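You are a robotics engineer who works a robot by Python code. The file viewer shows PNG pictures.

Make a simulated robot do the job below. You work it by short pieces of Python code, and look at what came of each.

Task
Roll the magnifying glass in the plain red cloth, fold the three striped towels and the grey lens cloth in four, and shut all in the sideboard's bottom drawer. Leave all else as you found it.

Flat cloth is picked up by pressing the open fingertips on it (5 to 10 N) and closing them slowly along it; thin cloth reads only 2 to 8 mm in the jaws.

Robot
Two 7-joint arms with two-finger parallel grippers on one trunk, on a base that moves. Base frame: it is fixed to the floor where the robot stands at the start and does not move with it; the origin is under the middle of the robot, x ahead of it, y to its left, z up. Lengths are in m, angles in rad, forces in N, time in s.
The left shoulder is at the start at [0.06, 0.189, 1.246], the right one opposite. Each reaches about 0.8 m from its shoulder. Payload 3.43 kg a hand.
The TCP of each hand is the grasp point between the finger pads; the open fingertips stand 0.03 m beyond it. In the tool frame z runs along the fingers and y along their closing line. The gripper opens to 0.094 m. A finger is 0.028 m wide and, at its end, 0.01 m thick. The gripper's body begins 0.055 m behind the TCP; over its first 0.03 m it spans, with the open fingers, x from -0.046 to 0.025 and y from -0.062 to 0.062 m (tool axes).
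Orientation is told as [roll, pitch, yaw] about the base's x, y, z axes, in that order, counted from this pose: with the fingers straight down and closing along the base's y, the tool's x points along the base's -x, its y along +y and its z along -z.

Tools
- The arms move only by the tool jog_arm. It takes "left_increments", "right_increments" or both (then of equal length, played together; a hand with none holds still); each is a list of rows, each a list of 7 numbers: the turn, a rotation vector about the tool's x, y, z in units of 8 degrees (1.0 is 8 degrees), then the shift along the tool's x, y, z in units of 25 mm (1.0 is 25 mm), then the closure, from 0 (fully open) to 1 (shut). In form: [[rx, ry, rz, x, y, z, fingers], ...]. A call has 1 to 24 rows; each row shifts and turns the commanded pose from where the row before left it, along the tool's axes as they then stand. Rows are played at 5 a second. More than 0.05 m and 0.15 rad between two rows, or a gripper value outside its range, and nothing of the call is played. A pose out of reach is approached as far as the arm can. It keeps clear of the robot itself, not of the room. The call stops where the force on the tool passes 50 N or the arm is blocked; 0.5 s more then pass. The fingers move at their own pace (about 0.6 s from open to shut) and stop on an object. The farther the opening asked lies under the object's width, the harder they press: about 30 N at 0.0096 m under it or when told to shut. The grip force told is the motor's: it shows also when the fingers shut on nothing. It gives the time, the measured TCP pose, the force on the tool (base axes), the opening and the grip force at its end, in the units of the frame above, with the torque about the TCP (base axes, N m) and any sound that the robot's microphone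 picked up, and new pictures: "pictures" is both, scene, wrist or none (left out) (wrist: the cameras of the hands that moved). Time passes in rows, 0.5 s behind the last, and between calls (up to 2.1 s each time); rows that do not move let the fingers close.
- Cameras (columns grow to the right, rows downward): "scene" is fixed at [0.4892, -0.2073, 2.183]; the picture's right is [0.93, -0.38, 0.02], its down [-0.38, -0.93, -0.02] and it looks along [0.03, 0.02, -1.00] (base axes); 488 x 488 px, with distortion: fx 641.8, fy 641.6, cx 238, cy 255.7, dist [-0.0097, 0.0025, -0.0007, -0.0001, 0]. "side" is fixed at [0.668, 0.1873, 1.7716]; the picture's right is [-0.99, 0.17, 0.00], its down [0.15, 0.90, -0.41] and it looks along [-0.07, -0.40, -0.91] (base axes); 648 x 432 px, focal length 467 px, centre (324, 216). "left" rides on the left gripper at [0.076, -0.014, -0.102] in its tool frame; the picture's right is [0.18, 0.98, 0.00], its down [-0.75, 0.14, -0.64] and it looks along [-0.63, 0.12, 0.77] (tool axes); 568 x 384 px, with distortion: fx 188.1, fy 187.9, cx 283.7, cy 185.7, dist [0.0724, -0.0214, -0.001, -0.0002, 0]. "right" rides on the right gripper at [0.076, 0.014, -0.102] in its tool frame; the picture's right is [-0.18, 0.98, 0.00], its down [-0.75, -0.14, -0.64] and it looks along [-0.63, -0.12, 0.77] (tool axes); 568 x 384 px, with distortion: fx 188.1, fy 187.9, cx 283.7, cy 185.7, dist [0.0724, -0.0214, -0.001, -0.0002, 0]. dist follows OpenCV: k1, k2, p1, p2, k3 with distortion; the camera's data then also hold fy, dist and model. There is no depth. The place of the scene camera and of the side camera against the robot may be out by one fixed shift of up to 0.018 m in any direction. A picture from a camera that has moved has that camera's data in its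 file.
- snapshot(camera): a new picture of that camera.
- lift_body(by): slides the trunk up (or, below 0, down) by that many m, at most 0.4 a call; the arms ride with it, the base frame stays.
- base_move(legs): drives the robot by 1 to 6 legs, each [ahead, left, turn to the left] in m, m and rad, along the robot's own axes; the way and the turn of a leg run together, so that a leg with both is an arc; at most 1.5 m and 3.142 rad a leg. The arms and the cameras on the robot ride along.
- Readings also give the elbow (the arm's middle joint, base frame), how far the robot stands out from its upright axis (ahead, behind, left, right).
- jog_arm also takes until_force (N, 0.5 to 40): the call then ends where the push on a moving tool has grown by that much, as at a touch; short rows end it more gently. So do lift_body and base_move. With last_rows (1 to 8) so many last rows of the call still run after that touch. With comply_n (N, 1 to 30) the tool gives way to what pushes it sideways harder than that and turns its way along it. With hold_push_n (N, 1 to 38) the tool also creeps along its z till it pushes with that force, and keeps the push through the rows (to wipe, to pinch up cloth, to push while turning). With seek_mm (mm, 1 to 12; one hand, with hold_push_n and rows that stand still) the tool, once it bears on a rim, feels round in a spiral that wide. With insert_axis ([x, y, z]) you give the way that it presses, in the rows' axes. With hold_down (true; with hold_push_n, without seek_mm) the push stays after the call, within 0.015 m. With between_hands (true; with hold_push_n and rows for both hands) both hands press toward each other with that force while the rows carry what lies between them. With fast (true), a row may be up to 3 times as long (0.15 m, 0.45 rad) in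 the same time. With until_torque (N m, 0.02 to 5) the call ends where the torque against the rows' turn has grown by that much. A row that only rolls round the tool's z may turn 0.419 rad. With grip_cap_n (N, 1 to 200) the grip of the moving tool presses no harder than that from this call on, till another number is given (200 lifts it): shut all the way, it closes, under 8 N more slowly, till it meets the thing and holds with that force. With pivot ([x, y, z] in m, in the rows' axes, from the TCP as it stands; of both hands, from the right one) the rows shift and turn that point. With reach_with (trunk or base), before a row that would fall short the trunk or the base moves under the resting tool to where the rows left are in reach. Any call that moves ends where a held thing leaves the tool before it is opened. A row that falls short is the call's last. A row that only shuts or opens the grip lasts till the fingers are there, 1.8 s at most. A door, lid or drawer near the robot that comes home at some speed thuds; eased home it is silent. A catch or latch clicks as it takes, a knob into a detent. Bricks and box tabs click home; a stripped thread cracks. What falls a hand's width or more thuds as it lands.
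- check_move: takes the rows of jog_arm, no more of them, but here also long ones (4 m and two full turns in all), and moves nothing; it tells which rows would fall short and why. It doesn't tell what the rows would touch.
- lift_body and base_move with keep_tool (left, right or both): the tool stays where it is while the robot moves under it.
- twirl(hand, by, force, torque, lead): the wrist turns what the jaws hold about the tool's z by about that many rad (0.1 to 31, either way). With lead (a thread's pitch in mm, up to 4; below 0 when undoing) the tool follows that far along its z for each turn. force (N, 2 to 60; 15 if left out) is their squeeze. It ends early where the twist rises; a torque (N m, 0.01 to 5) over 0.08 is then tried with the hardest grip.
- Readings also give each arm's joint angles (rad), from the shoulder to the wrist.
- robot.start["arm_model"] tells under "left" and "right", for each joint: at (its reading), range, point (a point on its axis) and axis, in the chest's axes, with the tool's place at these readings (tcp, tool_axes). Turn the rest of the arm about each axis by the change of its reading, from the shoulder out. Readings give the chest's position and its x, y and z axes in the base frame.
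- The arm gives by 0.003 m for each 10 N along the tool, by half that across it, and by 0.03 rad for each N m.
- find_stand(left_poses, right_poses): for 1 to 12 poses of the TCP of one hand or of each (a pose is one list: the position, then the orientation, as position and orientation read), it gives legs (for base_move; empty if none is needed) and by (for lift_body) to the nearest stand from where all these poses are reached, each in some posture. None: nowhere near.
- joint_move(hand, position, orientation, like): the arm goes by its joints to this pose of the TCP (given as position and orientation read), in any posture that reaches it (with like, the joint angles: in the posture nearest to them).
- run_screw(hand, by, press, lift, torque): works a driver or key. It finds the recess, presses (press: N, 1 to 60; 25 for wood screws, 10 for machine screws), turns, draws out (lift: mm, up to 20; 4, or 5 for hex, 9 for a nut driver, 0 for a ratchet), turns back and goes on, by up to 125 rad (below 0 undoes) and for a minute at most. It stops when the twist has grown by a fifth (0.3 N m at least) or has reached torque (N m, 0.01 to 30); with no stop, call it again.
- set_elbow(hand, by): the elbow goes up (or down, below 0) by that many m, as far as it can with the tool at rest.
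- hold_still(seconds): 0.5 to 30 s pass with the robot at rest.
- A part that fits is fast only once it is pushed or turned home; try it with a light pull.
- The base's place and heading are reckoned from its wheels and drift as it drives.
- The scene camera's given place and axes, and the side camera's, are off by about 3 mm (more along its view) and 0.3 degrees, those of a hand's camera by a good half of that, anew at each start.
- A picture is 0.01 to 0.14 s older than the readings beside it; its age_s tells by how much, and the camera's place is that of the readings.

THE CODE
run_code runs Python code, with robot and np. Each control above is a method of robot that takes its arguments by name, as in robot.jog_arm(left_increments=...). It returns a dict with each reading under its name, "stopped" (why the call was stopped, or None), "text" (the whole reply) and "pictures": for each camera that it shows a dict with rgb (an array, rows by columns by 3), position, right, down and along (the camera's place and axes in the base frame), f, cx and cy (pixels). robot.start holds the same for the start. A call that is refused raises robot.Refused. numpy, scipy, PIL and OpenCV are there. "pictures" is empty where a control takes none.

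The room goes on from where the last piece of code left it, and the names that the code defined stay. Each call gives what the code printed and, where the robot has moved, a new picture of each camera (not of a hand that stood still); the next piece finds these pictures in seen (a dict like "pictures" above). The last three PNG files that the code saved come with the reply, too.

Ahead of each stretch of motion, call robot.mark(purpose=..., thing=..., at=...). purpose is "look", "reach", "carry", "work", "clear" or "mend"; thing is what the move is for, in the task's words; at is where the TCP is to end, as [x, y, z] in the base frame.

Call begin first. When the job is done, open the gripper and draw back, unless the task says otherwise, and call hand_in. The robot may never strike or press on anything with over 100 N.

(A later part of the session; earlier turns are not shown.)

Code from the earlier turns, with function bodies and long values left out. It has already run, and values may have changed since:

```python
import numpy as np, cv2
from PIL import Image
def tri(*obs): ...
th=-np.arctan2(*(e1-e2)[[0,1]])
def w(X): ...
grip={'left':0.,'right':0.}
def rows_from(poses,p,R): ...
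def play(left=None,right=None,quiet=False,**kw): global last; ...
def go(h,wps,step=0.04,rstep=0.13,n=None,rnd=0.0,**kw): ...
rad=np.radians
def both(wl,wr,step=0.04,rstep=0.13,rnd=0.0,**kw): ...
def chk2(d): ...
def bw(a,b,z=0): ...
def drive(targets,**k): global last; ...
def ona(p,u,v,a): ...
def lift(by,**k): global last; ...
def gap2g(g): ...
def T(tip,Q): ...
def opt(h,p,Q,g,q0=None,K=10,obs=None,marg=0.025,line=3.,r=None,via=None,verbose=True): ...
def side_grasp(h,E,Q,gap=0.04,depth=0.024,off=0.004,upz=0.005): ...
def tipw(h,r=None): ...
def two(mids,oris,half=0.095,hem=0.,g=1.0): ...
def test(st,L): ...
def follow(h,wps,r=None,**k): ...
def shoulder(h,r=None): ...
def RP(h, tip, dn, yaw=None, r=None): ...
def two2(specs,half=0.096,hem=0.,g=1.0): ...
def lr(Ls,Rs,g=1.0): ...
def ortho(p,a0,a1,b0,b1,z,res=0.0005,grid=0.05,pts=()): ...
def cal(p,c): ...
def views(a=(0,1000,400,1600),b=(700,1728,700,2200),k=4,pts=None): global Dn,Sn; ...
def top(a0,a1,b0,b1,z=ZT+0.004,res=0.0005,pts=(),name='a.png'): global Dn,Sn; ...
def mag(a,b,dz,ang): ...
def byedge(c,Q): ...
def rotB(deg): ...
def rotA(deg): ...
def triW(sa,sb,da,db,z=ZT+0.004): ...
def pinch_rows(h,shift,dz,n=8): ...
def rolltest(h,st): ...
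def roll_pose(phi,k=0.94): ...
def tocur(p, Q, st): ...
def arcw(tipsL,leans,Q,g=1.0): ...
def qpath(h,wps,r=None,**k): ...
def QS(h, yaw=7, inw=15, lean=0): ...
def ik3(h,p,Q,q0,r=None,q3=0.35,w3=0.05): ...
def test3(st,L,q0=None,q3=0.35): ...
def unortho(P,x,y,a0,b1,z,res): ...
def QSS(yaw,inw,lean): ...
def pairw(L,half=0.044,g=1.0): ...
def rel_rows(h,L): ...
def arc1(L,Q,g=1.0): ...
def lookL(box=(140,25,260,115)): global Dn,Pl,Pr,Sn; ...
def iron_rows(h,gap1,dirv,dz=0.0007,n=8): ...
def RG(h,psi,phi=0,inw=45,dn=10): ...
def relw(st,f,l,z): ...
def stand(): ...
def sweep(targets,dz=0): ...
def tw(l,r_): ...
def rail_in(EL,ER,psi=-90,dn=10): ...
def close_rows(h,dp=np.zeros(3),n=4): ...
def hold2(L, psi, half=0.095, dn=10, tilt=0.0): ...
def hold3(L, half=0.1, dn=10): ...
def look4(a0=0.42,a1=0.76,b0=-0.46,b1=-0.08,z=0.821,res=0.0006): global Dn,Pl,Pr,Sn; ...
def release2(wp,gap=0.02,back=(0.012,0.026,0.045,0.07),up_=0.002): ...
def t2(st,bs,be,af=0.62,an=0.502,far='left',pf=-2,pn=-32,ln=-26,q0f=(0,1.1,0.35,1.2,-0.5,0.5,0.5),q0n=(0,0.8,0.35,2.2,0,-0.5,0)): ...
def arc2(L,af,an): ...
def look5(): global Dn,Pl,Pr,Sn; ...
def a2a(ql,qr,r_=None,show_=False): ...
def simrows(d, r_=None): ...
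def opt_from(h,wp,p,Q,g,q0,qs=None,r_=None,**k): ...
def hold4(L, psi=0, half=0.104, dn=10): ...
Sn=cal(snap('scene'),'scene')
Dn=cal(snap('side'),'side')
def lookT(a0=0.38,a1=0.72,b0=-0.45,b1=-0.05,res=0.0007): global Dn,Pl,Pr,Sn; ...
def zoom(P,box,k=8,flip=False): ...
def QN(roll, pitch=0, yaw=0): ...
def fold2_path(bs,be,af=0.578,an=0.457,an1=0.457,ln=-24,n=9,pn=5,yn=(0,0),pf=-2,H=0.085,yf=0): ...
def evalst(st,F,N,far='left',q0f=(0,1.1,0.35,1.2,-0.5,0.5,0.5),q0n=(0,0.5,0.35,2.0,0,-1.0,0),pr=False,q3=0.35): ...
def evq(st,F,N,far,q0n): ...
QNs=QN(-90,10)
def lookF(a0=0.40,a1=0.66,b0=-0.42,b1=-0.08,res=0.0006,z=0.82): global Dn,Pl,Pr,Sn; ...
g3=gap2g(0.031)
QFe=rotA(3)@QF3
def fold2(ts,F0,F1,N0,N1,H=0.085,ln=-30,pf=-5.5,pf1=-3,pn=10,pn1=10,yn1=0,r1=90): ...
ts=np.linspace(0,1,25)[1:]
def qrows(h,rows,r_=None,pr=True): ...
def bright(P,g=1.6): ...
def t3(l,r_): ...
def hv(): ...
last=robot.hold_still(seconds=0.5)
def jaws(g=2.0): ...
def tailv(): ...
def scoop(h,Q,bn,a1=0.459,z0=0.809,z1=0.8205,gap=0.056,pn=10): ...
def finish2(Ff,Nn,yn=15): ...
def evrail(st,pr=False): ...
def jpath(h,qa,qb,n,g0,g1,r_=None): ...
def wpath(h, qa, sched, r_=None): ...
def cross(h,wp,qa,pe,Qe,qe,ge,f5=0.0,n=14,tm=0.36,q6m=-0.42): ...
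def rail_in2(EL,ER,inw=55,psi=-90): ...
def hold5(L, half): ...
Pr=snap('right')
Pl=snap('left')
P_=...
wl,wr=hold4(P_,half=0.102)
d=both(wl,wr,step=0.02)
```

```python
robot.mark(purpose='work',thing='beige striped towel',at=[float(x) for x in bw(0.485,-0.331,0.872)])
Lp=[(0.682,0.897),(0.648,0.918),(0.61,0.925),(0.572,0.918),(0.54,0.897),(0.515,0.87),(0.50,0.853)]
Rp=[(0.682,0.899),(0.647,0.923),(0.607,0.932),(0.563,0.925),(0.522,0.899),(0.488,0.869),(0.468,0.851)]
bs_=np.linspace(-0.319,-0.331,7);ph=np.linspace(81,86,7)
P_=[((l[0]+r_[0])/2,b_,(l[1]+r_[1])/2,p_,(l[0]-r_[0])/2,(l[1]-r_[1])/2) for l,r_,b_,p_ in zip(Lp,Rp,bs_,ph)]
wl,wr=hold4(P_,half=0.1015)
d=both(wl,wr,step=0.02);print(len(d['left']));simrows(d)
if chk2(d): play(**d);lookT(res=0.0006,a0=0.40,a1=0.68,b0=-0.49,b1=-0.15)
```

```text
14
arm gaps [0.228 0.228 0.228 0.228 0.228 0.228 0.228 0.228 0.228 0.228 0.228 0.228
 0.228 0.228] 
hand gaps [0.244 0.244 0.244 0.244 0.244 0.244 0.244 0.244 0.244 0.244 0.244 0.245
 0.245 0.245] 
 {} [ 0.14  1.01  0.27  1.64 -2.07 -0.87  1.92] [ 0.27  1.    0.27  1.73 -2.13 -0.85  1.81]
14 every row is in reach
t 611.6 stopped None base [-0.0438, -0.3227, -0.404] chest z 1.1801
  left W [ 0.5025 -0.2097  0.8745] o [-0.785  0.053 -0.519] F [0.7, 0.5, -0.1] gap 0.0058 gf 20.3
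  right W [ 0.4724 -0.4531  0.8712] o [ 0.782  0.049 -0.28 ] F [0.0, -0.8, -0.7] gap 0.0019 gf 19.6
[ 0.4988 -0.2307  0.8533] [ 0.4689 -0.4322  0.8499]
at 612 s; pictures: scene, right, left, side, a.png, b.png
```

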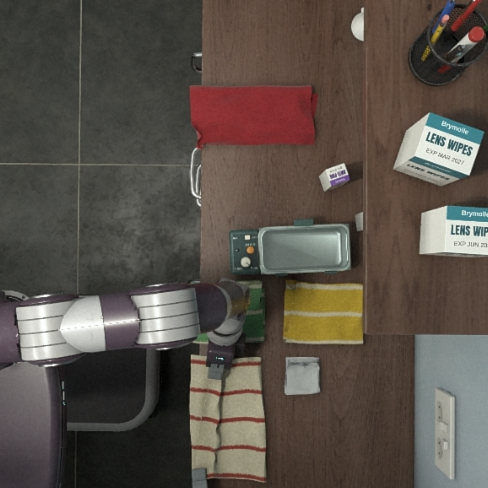

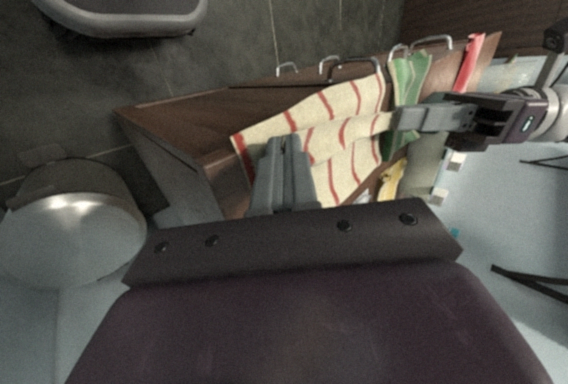

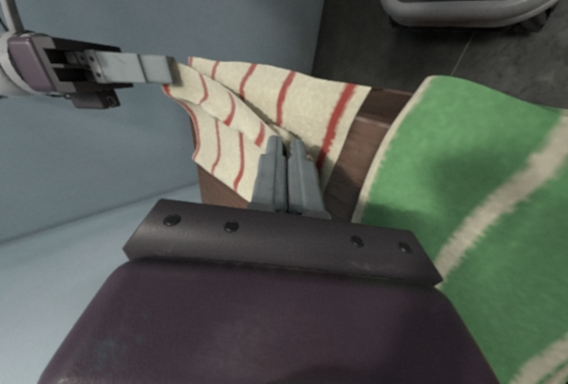

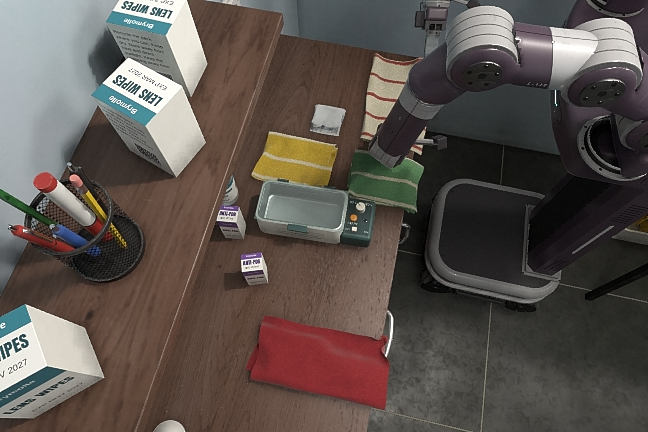

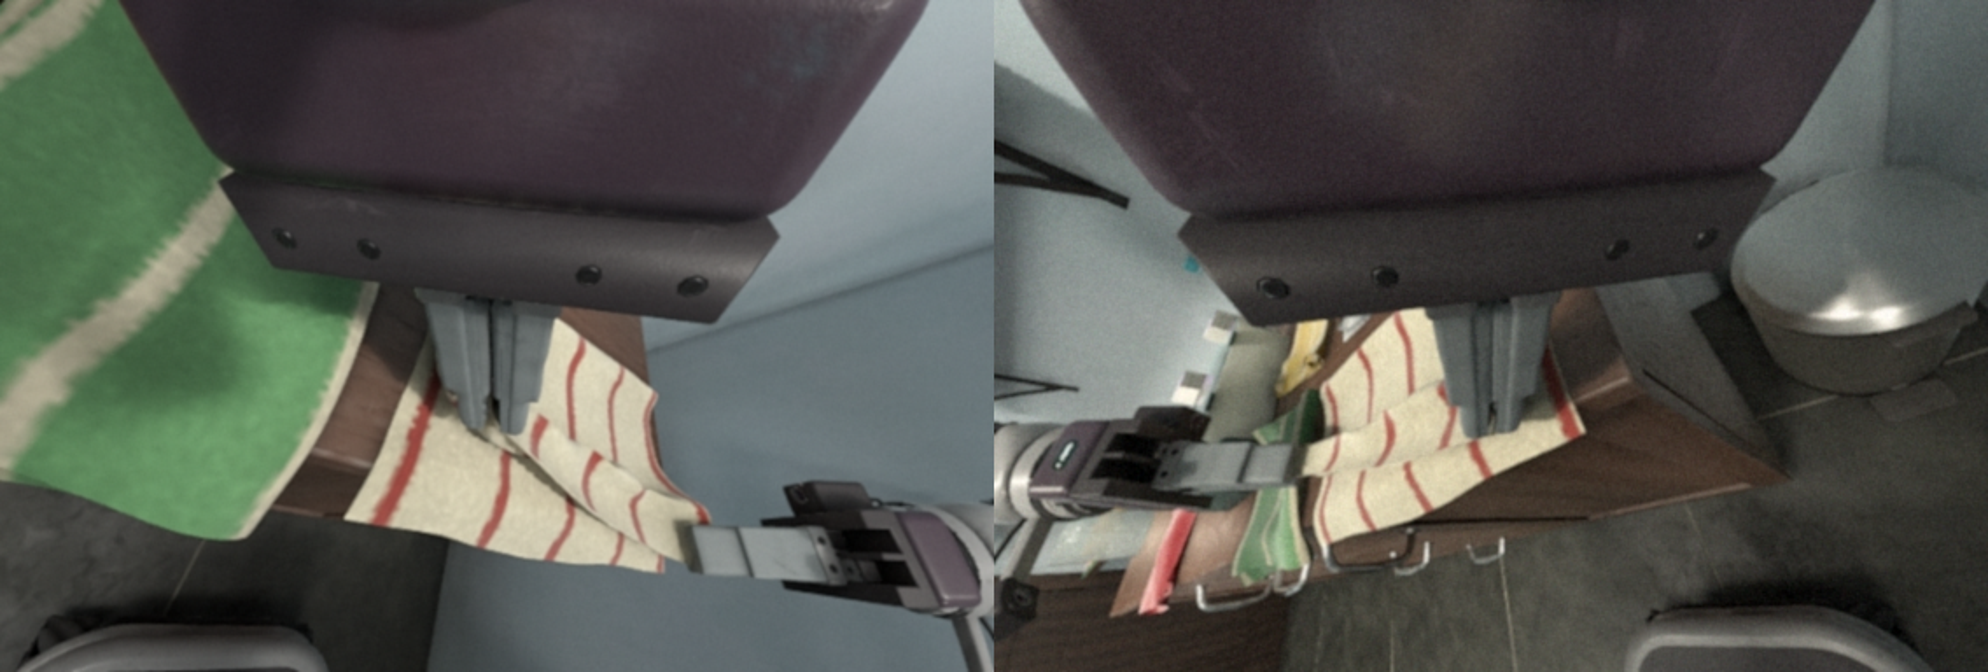

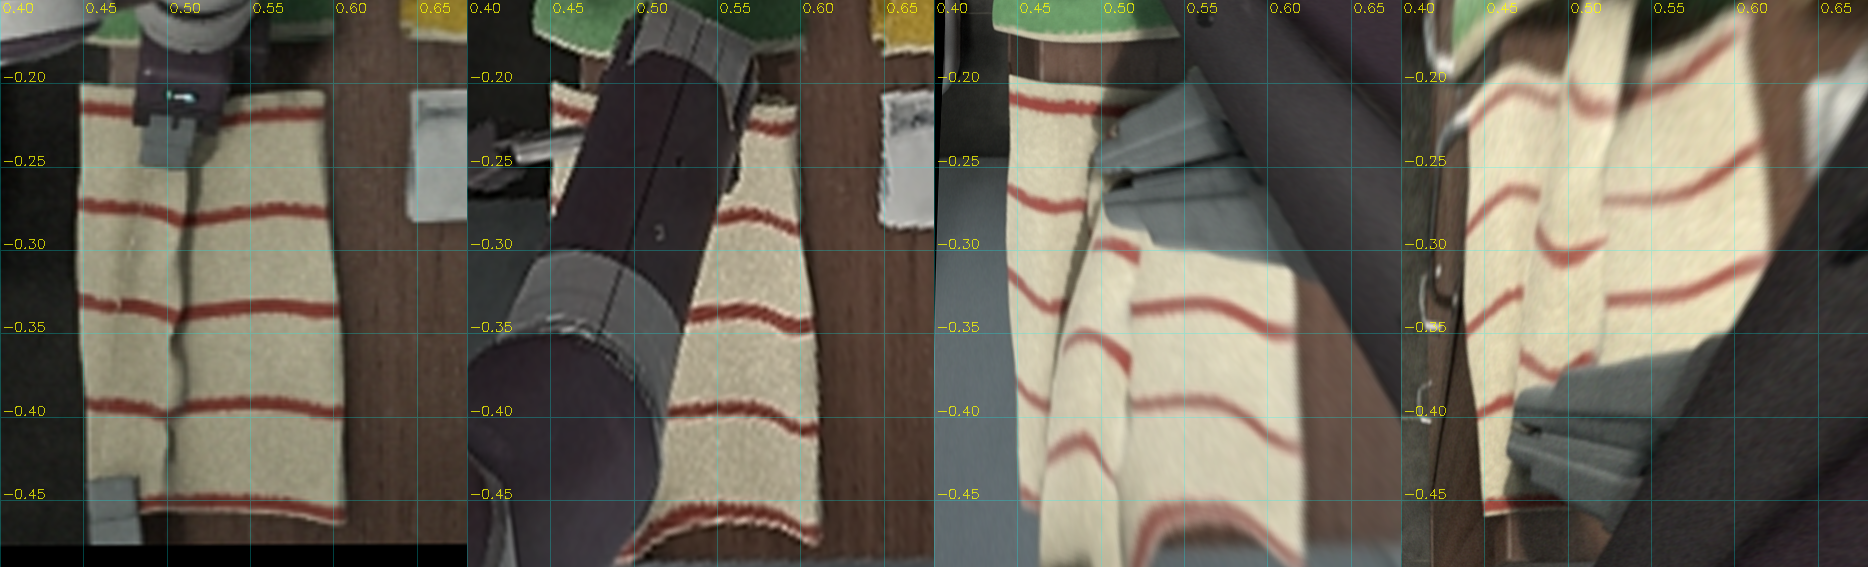

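```python
wl,wr=hold4([(0.473,-0.331,0.845,86,0.013,0.001),(0.4635,-0.331,0.8395,86,0.0105,0.0005)],half=0.102)
d=both(wl,wr,step=0.012)
rl,rr=release2(wl[-1],gap=0.026),release2(wr[-1],gap=0.022)
dd=dict(left=d['left']+rows_from(rl,*wl[-1][:2]),right=d['right']+rows_from(rr,*wr[-1][:2]));simrows(dd)
if chk2(dd):
    play(**d)
    robot.mark(purpose='clear',thing='beige striped towel',at=[float(x) for x in rr[-1][0]])
    play(left=rel_rows('left',rl),right=rel_rows('right',rr));lookT(res=0.0006,a0=0.40,a1=0.68,b0=-0.49,b1=-0.15)
```

```text
arm gaps [0.228 0.228 0.228 0.228 0.228 0.228 0.228 0.228 0.228] 
hand gaps [0.245 0.245 0.245 0.245 0.245 0.262 0.281 0.308 0.343] 
 {'lsb': 0.043, 'rrail': 0.045} [ 0.28  0.9   0.26  1.74 -2.21 -0.91  1.93] [ 0.4   0.91  0.22  1.78 -2.3  -0.92  1.88]
9 every row is in reach
t 612.7 stopped None base [-0.0438, -0.3227, -0.404] chest z 1.1801
  left W [ 0.4781 -0.2069  0.8611] o [-0.785  0.053 -0.517] F [0.6, -0.2, 0.3] gap 0.0058 gf 21.1
  right W [ 0.4564 -0.4542  0.8602] o [ 0.784  0.059 -0.269] F [0.2, -0.2, -0.6] gap 0.0019 gf 19.8
t 614.9 stopped None base [-0.0438, -0.3227, -0.404] chest z 1.1801
  left W [ 0.486  -0.1598  0.9126] o [-0.785  0.053 -0.525] F [0.9, 0.5, -0.1] gap 0.0259 gf 0.2
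  right W [ 0.4651 -0.5029  0.9114] o [ 0.791  0.051 -0.278] F [-0.1, -0.9, -0.6] gap 0.0221 gf 0.2
[ 0.4822 -0.1807  0.8914] [ 0.4615 -0.4819  0.8903]
at 615 s; pictures: scene, right, left, side, a.png, b.png
```

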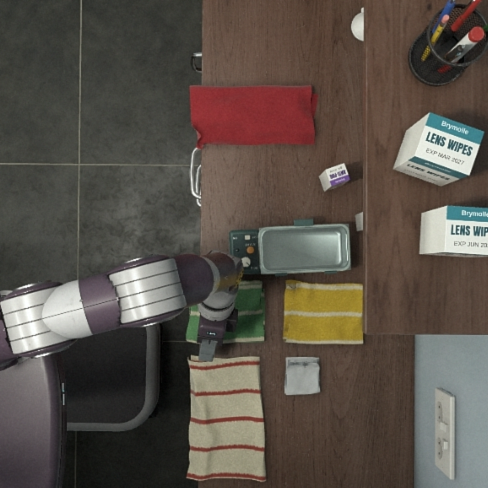

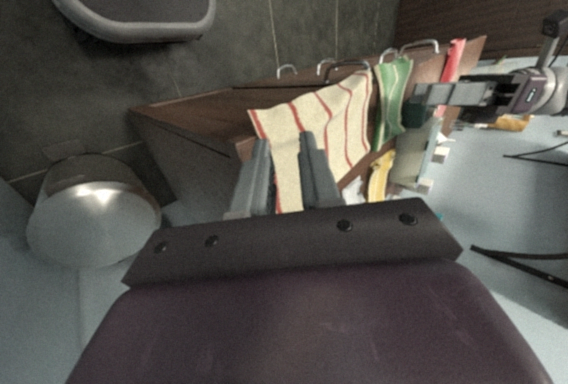

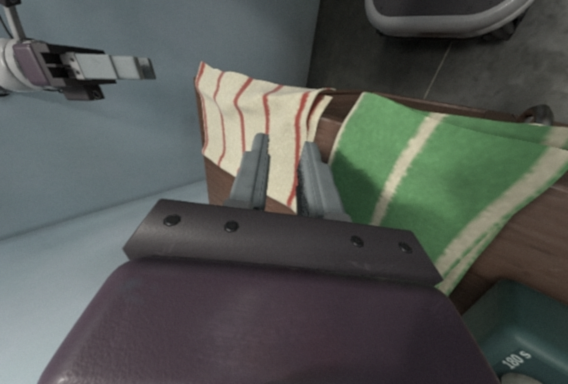

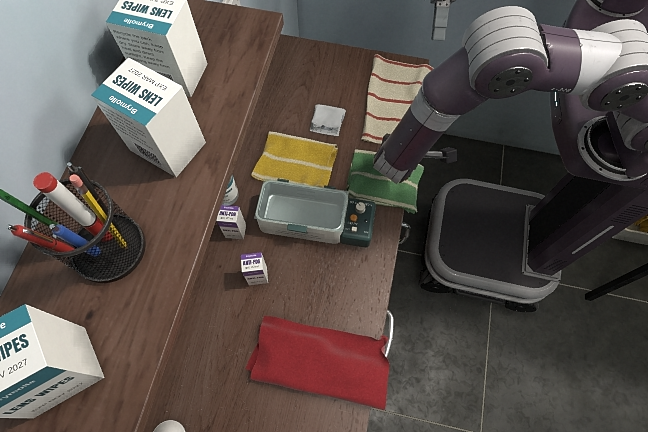

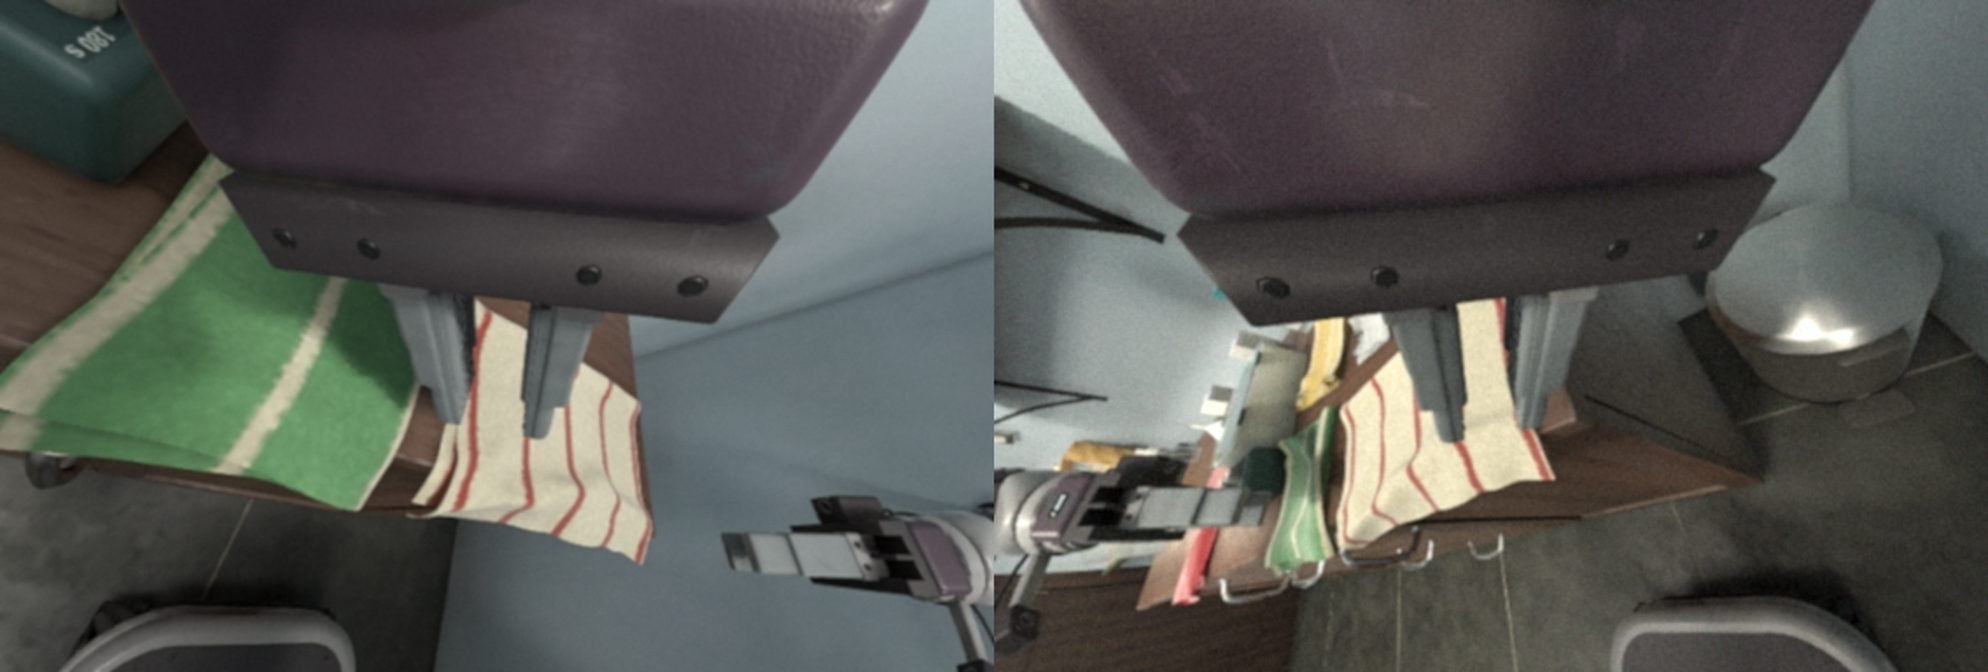

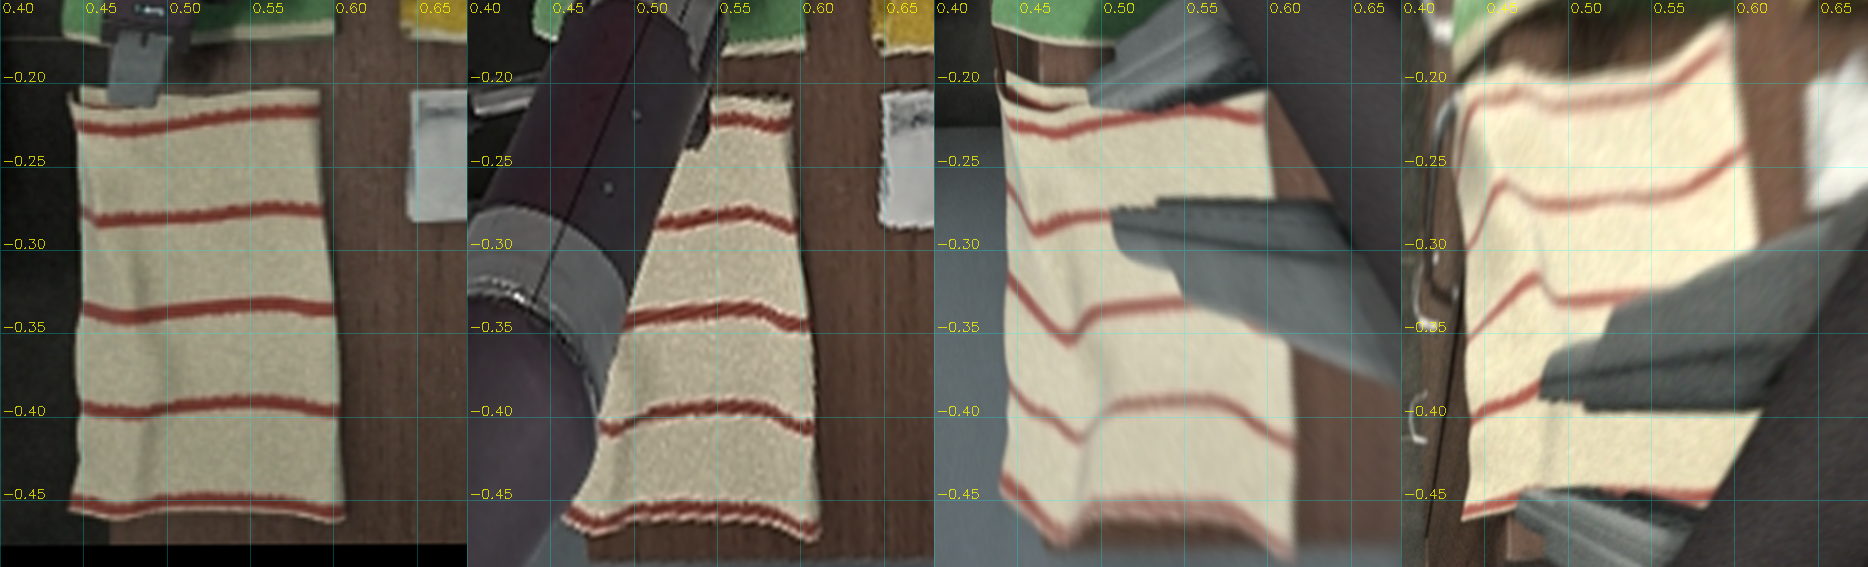

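```python
Image.fromarray(np.vstack([zoom(bright(Pl,1.2),(180,50,380,150),k=7),zoom(bright(Pr,1.2),(220,55,420,155),k=7)])).save('a.png')
```

```text
at 615 s; pictures: a.png
```

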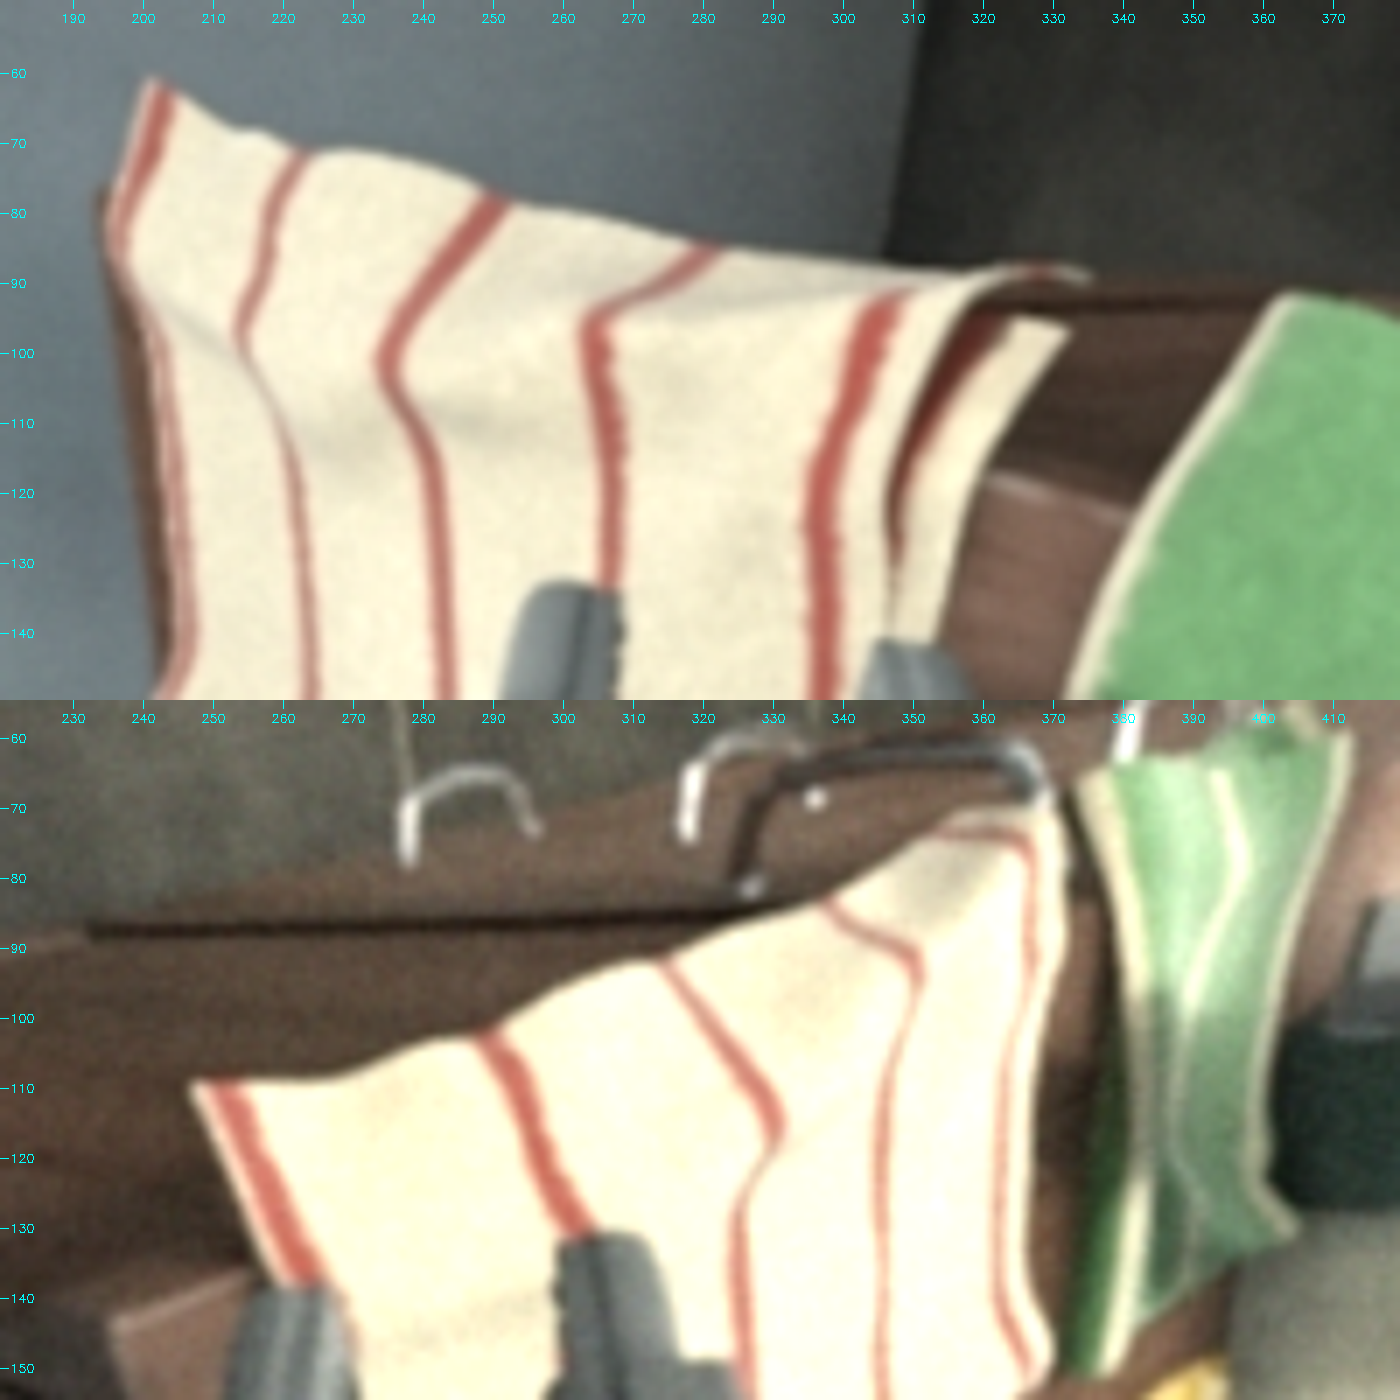

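```python
t3((335.5,89),(356,71));t3((281,85.5),(337,83.5));t3((250.5,78.5),(313.5,92));t3((222.5,71.5),(289,102));t3((201,61),(247,109.5));t3((193.5,77),(235,143.5))
t3((235,101),(331,116))
```

```text
[ 0.4368 -0.2044  0.7955] [0.0016, 0.0016]
[ 0.4444 -0.276   0.804 ] [0.0017, 0.0017]
[ 0.4451 -0.3359  0.8047] [0.0018, 0.0018]
[ 0.445  -0.3943  0.8125] [0.0015, 0.0015]
[ 0.4386 -0.4575  0.813 ] [0.0012, 0.0012]
[ 0.4658 -0.4839  0.8168] [0.001, 0.001]
[ 0.4749 -0.3338  0.8328] [0.0001, 0.0001]
at 615 s; pictures: none, as the robot has not moved
```

```python
for p_ in(80,86,90,94):print(p_,w(RG('right',0,p_)[:,0]).round(3),w(RG('right',0,p_)[:,2]).round(3))
```

```text
80 [-0.991 -0.123 -0.05 ] [-0.05   0.696 -0.716]
86 [-0.991 -0.123  0.054] [-0.125  0.696 -0.707]
90 [-0.985 -0.123  0.123] [-0.174  0.696 -0.696]
94 [-0.974 -0.123  0.191] [-0.222  0.696 -0.683]
at 615 s; pictures: none, as the robot has not moved
```

```python
Qr=RG('right',0,83);g_=grip['right']
robot.mark(purpose='work',thing='beige striped towel',at=[float(x) for x in T((0.488,-0.412,0.837),Qr)])
go('right',[(T((0.488,-0.432,0.868),Qr),Qr,g_),(T((0.497,-0.412,0.846),Qr),Qr,g_)],step=0.022,rnd=0.01)
go('right',[(T((0.497,-0.412,0.831),Qr),Qr,g_)],step=0.002,until_force=3);t_=tipw('right');print(t_,last['right_force'])
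if last['stopped']:
    go('right',[(T(t_+[-0.0095,0,-0.0003],Qr),Qr,g_)],step=0.005)
    go('right',[(T(t_+[-0.0095,-0.004,0.018],Qr),Qr,g_),(T(t_+[-0.025,-0.03,0.05],Qr),Qr,g_)],step=0.02)
lookT(res=0.0006,a0=0.40,a1=0.68,b0=-0.49,b1=-0.15)
```

```text
t 616.5 stopped None base [-0.0438, -0.3227, -0.404] chest z 1.1802
  right W [ 0.4997 -0.432   0.8676] o [ 0.778  0.004 -0.267] F [-0.2, -0.9, -0.5] gap 0.0221 gf 0.1
t 618.5 stopped stopped in row 8 (right hand): the force on the tool changed by as much as was asked; the commanded pose now lies on the row's line, as far along as the tool got base [-0.0438, -0.3227, -0.404] chest z 1.1801
  right W [ 0.4992 -0.4326  0.8576] o [ 0.778  0.005 -0.276] F [-0.1, -0.7, 0.7] gap 0.0218 gf 0.0
[ 0.4966 -0.4117  0.8362] [-0.1, -0.7, 0.7]
t 619.3 stopped None base [-0.0437, -0.3227, -0.404] chest z 1.1802
  right W [ 0.4906 -0.4329  0.8573] o [ 0.777 -0.005 -0.276] F [1.0, -1.3, 3.1] gap 0.0216 gf 0.0
t 620.7 stopped None base [-0.0438, -0.3227, -0.404] chest z 1.1801
  right W [ 0.4733 -0.4628  0.9074] o [ 0.777  0.005 -0.279] F [-0.1, -1.0, -0.4] gap 0.0221 gf 0.0
[ 0.4822 -0.1806  0.8913] [ 0.4707 -0.4419  0.886 ]
at 621 s; pictures: scene, right, side, a.png, b.png
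```

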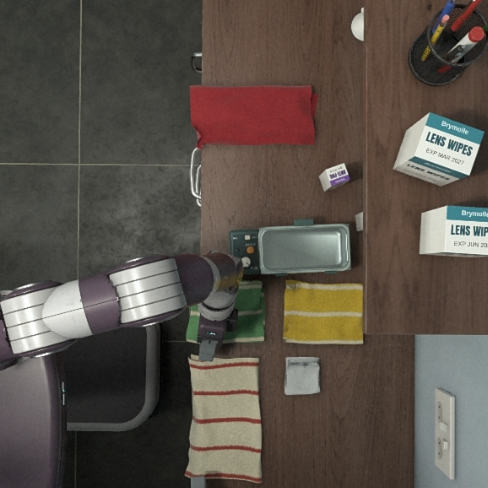

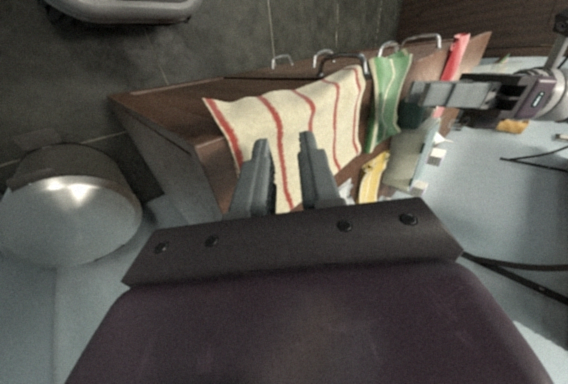

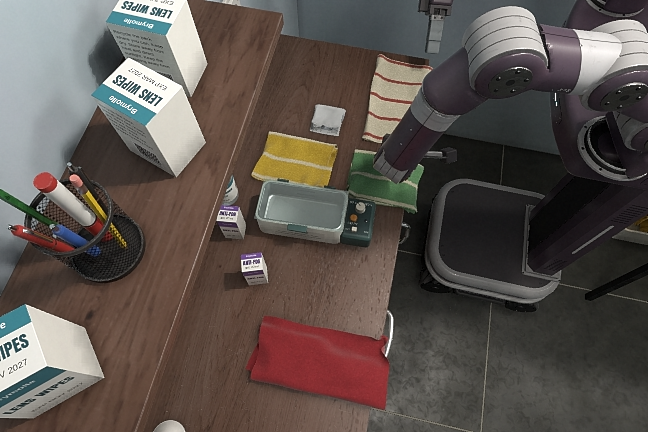

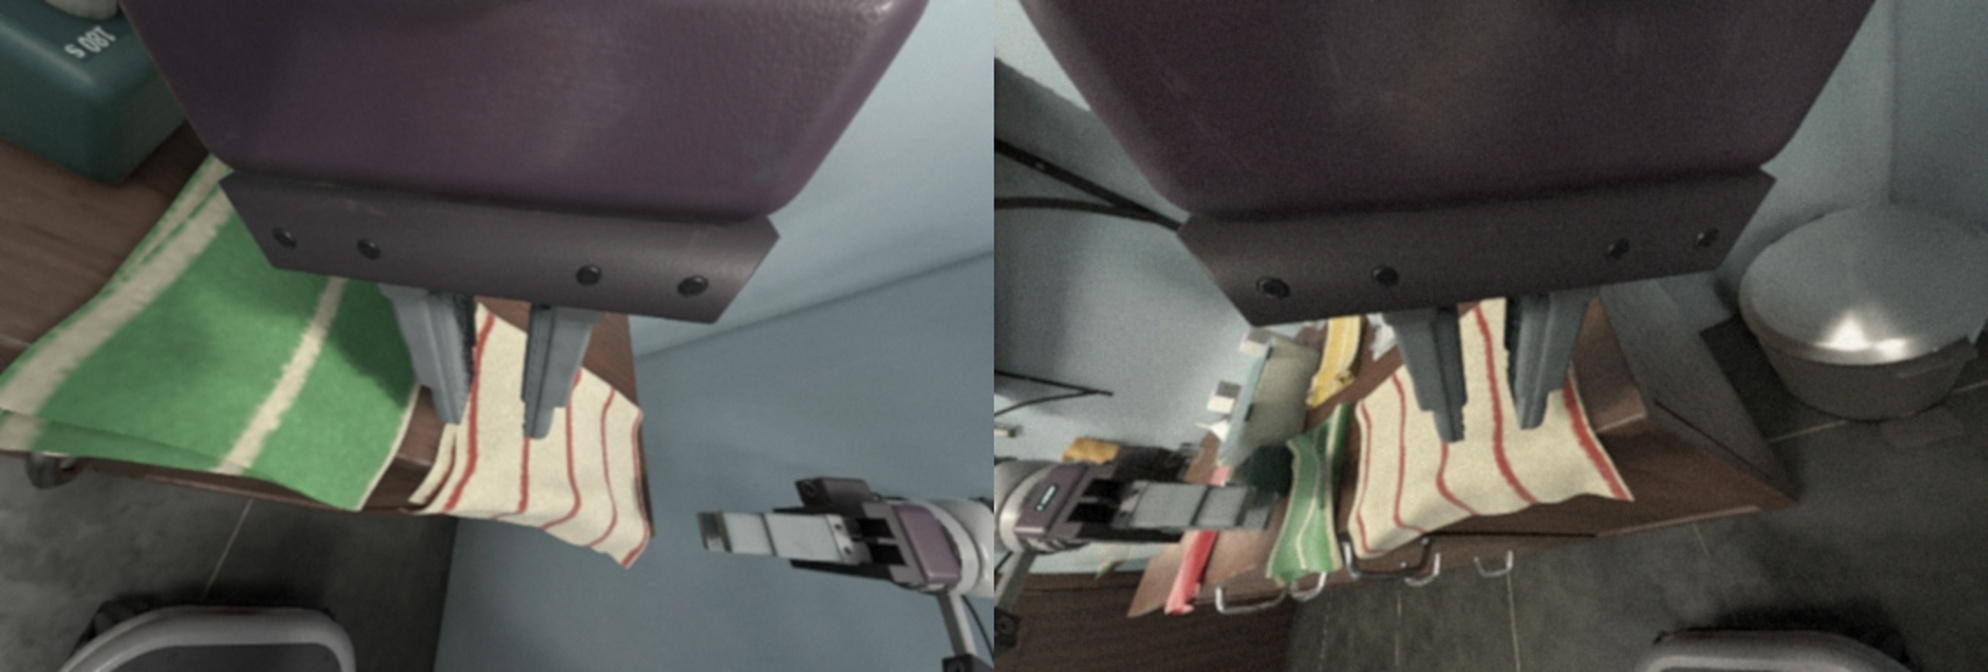

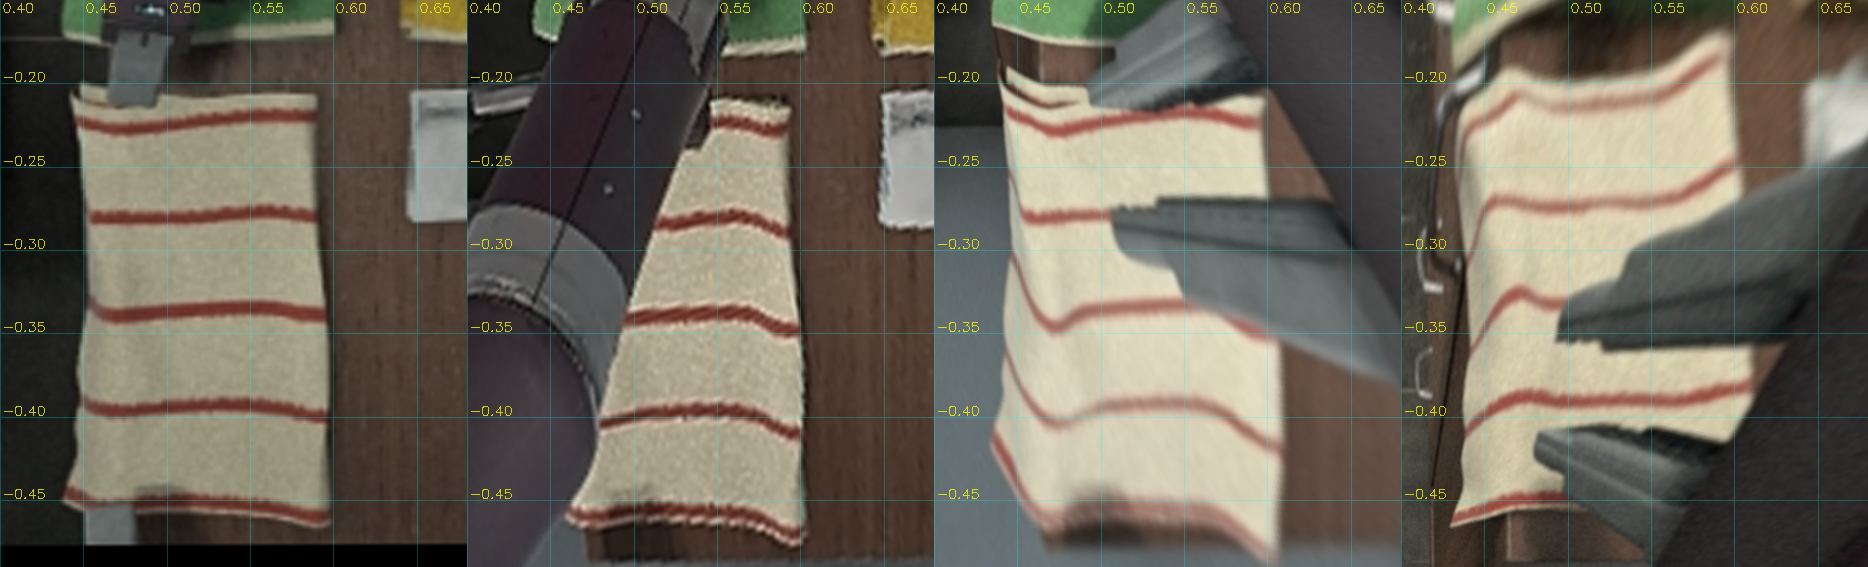

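```python
sweep([(0.092,-0.175,th+rad(-29.5))],dz=0.06)
F,N=fold2(np.r_[0,ts][::3],(0.595,-0.46,0.839),(0.58,-0.24,0.848),(0.46,-0.462,0.82),(0.456,-0.24,0.838),H=0.078,pn1=18,yn1=14)
for st in((0.092,-0.175,-29.5,1.24),(0.092,-0.16,-29.5,1.24)): evalst(st,F,N,q0f=(-0.4,1.6,-0.1,0.9,-0.1,0.75,0.99),q0n=(0,1.7,0.6,1.3,-0.55,-1.8,1.33))
```

```text
{'lshelf': 0.087, 'rrail': 0.056, 'base-sb': 0.078}
[  0.092  -0.175 -29.5     1.24 ] err 0.0 gap 0.082 step 0.75 min|q6| [0.24 1.74] elb 0.55 2.0 {}
[  0.092  -0.16  -29.5     1.24 ] err 0.0 gap 0.091 step 0.75 min|q6| [0.25 1.75] elb 0.36 2.0 {}
at 621 s; pictures: none, as the robot has not moved
```

```python
robot.mark(purpose='reach',thing='beige striped towel',at=[float(x) for x in T((0.584,-0.452,0.85),QFe)])
lift(0.06);drive([(0.092,-0.175,th+rad(-29.5))])
lookT(a0=0.40,a1=0.74,b0=-0.52,b1=-0.10,res=0.0008)
Ll=opt('left',T((0.584,-0.454,0.853),QFe),QFe,g3,q0=np.array((-0.4,1.6,-0.1,0.9,-0.1,0.75,0.99)),K=16)
Lr=opt('right',T((0.410,-0.458,0.809),QNs),QNs,gap2g(0.06),q0=np.array((0,1.7,0.6,1.3,-0.55,-1.8,1.33)),K=16)
d=dict(left=rel_rows('left',Ll),right=rel_rows('right',Lr));simrows(d)
print(np.array([w(x[0]+0.03*x[1][:,2]) for x in Ll]).round(3)[::2]);print(np.array([w(x[0]+0.03*x[1][:,2]) for x in Lr]).round(3)[::2])
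print(robot.check_move(left_increments=d['left'],right_increments=d['right'])['text'][:400])
```

```text
t 622.1 stopped None base [-0.0438, -0.3227, -0.404] chest z 1.2393
  left W [ 0.4866 -0.1597  0.9717] o [-0.787  0.053 -0.525] F [0.4, 0.0, 0.2] gap 0.0259 gf 0.1
  right W [ 0.4745 -0.4618  0.9667] o [ 0.777  0.007 -0.278] F [-0.2, -0.9, -0.8] gap 0.0221 gf 0.1
[[-0.0291  0.1382 -0.5086]]
t 624.4 stopped None base [0.017, -0.1896, -0.916] chest z 1.2393
  left W [ 0.5162 -0.2328  0.9719] o [-0.787  0.052 -1.035] F [0.6, -0.1, 0.2] gap 0.0259 gf 0.0
  right W [ 0.3579 -0.491   0.9674] o [ 0.777  0.005 -0.785] F [-0.6, -0.7, -0.7] gap 0.0221 gf 0.0
base W [ 0.0891 -0.1682] -0.5182509210009516
[ 0.5027 -0.2493  0.9507] [ 0.3658 -0.4715  0.946 ]
left end [-0.42  1.5  -0.11  0.92 -0.15  0.82  1.03] err 0.0001 off line 0.011 clear {'sb': 0.032}
right end [ 0.14  1.68  0.52  1.46 -0.66 -1.82  1.26] err 0.0 off line 0.007 clear {'sb': 0.046}
arm gaps [0.228 0.228 0.228 0.228 0.228 0.227 0.226 0.223 0.218 0.211 0.206 0.198
 0.186 0.173 0.164 0.157] 
hand gaps [0.29  0.279 0.267 0.254 0.241 0.228 0.216 0.201 0.18  0.161 0.146 0.137
 0.134 0.138 0.148 0.163] 
 {} [-0.42  1.57 -0.26  1.   -0.15  0.81  1.03] [ 0.14  1.63  0.62  1.4  -0.66 -1.8   1.27]
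[[ 0.51  -0.267  0.942]
 [ 0.524 -0.296  0.925]
 [ 0.538 -0.321  0.91 ]
 [ 0.552 -0.345  0.896]
 [ 0.565 -0.368  0.884]
 [ 0.575 -0.392  0.874]
 [ 0.582 -0.418  0.864]
 [ 0.585 -0.443  0.856]]
[[ 0.37  -0.469  0.937]
 [ 0.377 -0.466  0.92 ]
 [ 0.385 -0.462  0.903]
 [ 0.392 -0.46   0.886]
 [ 0.4   -0.458  0.869]
 [ 0.406 -0.457  0.851]
 [ 0.411 -0.457  0.833]
 [ 0.412 -0.458  0.816]]
every row is in reach
at 624 s; pictures: scene, right, left, side, a.png, b.png
```

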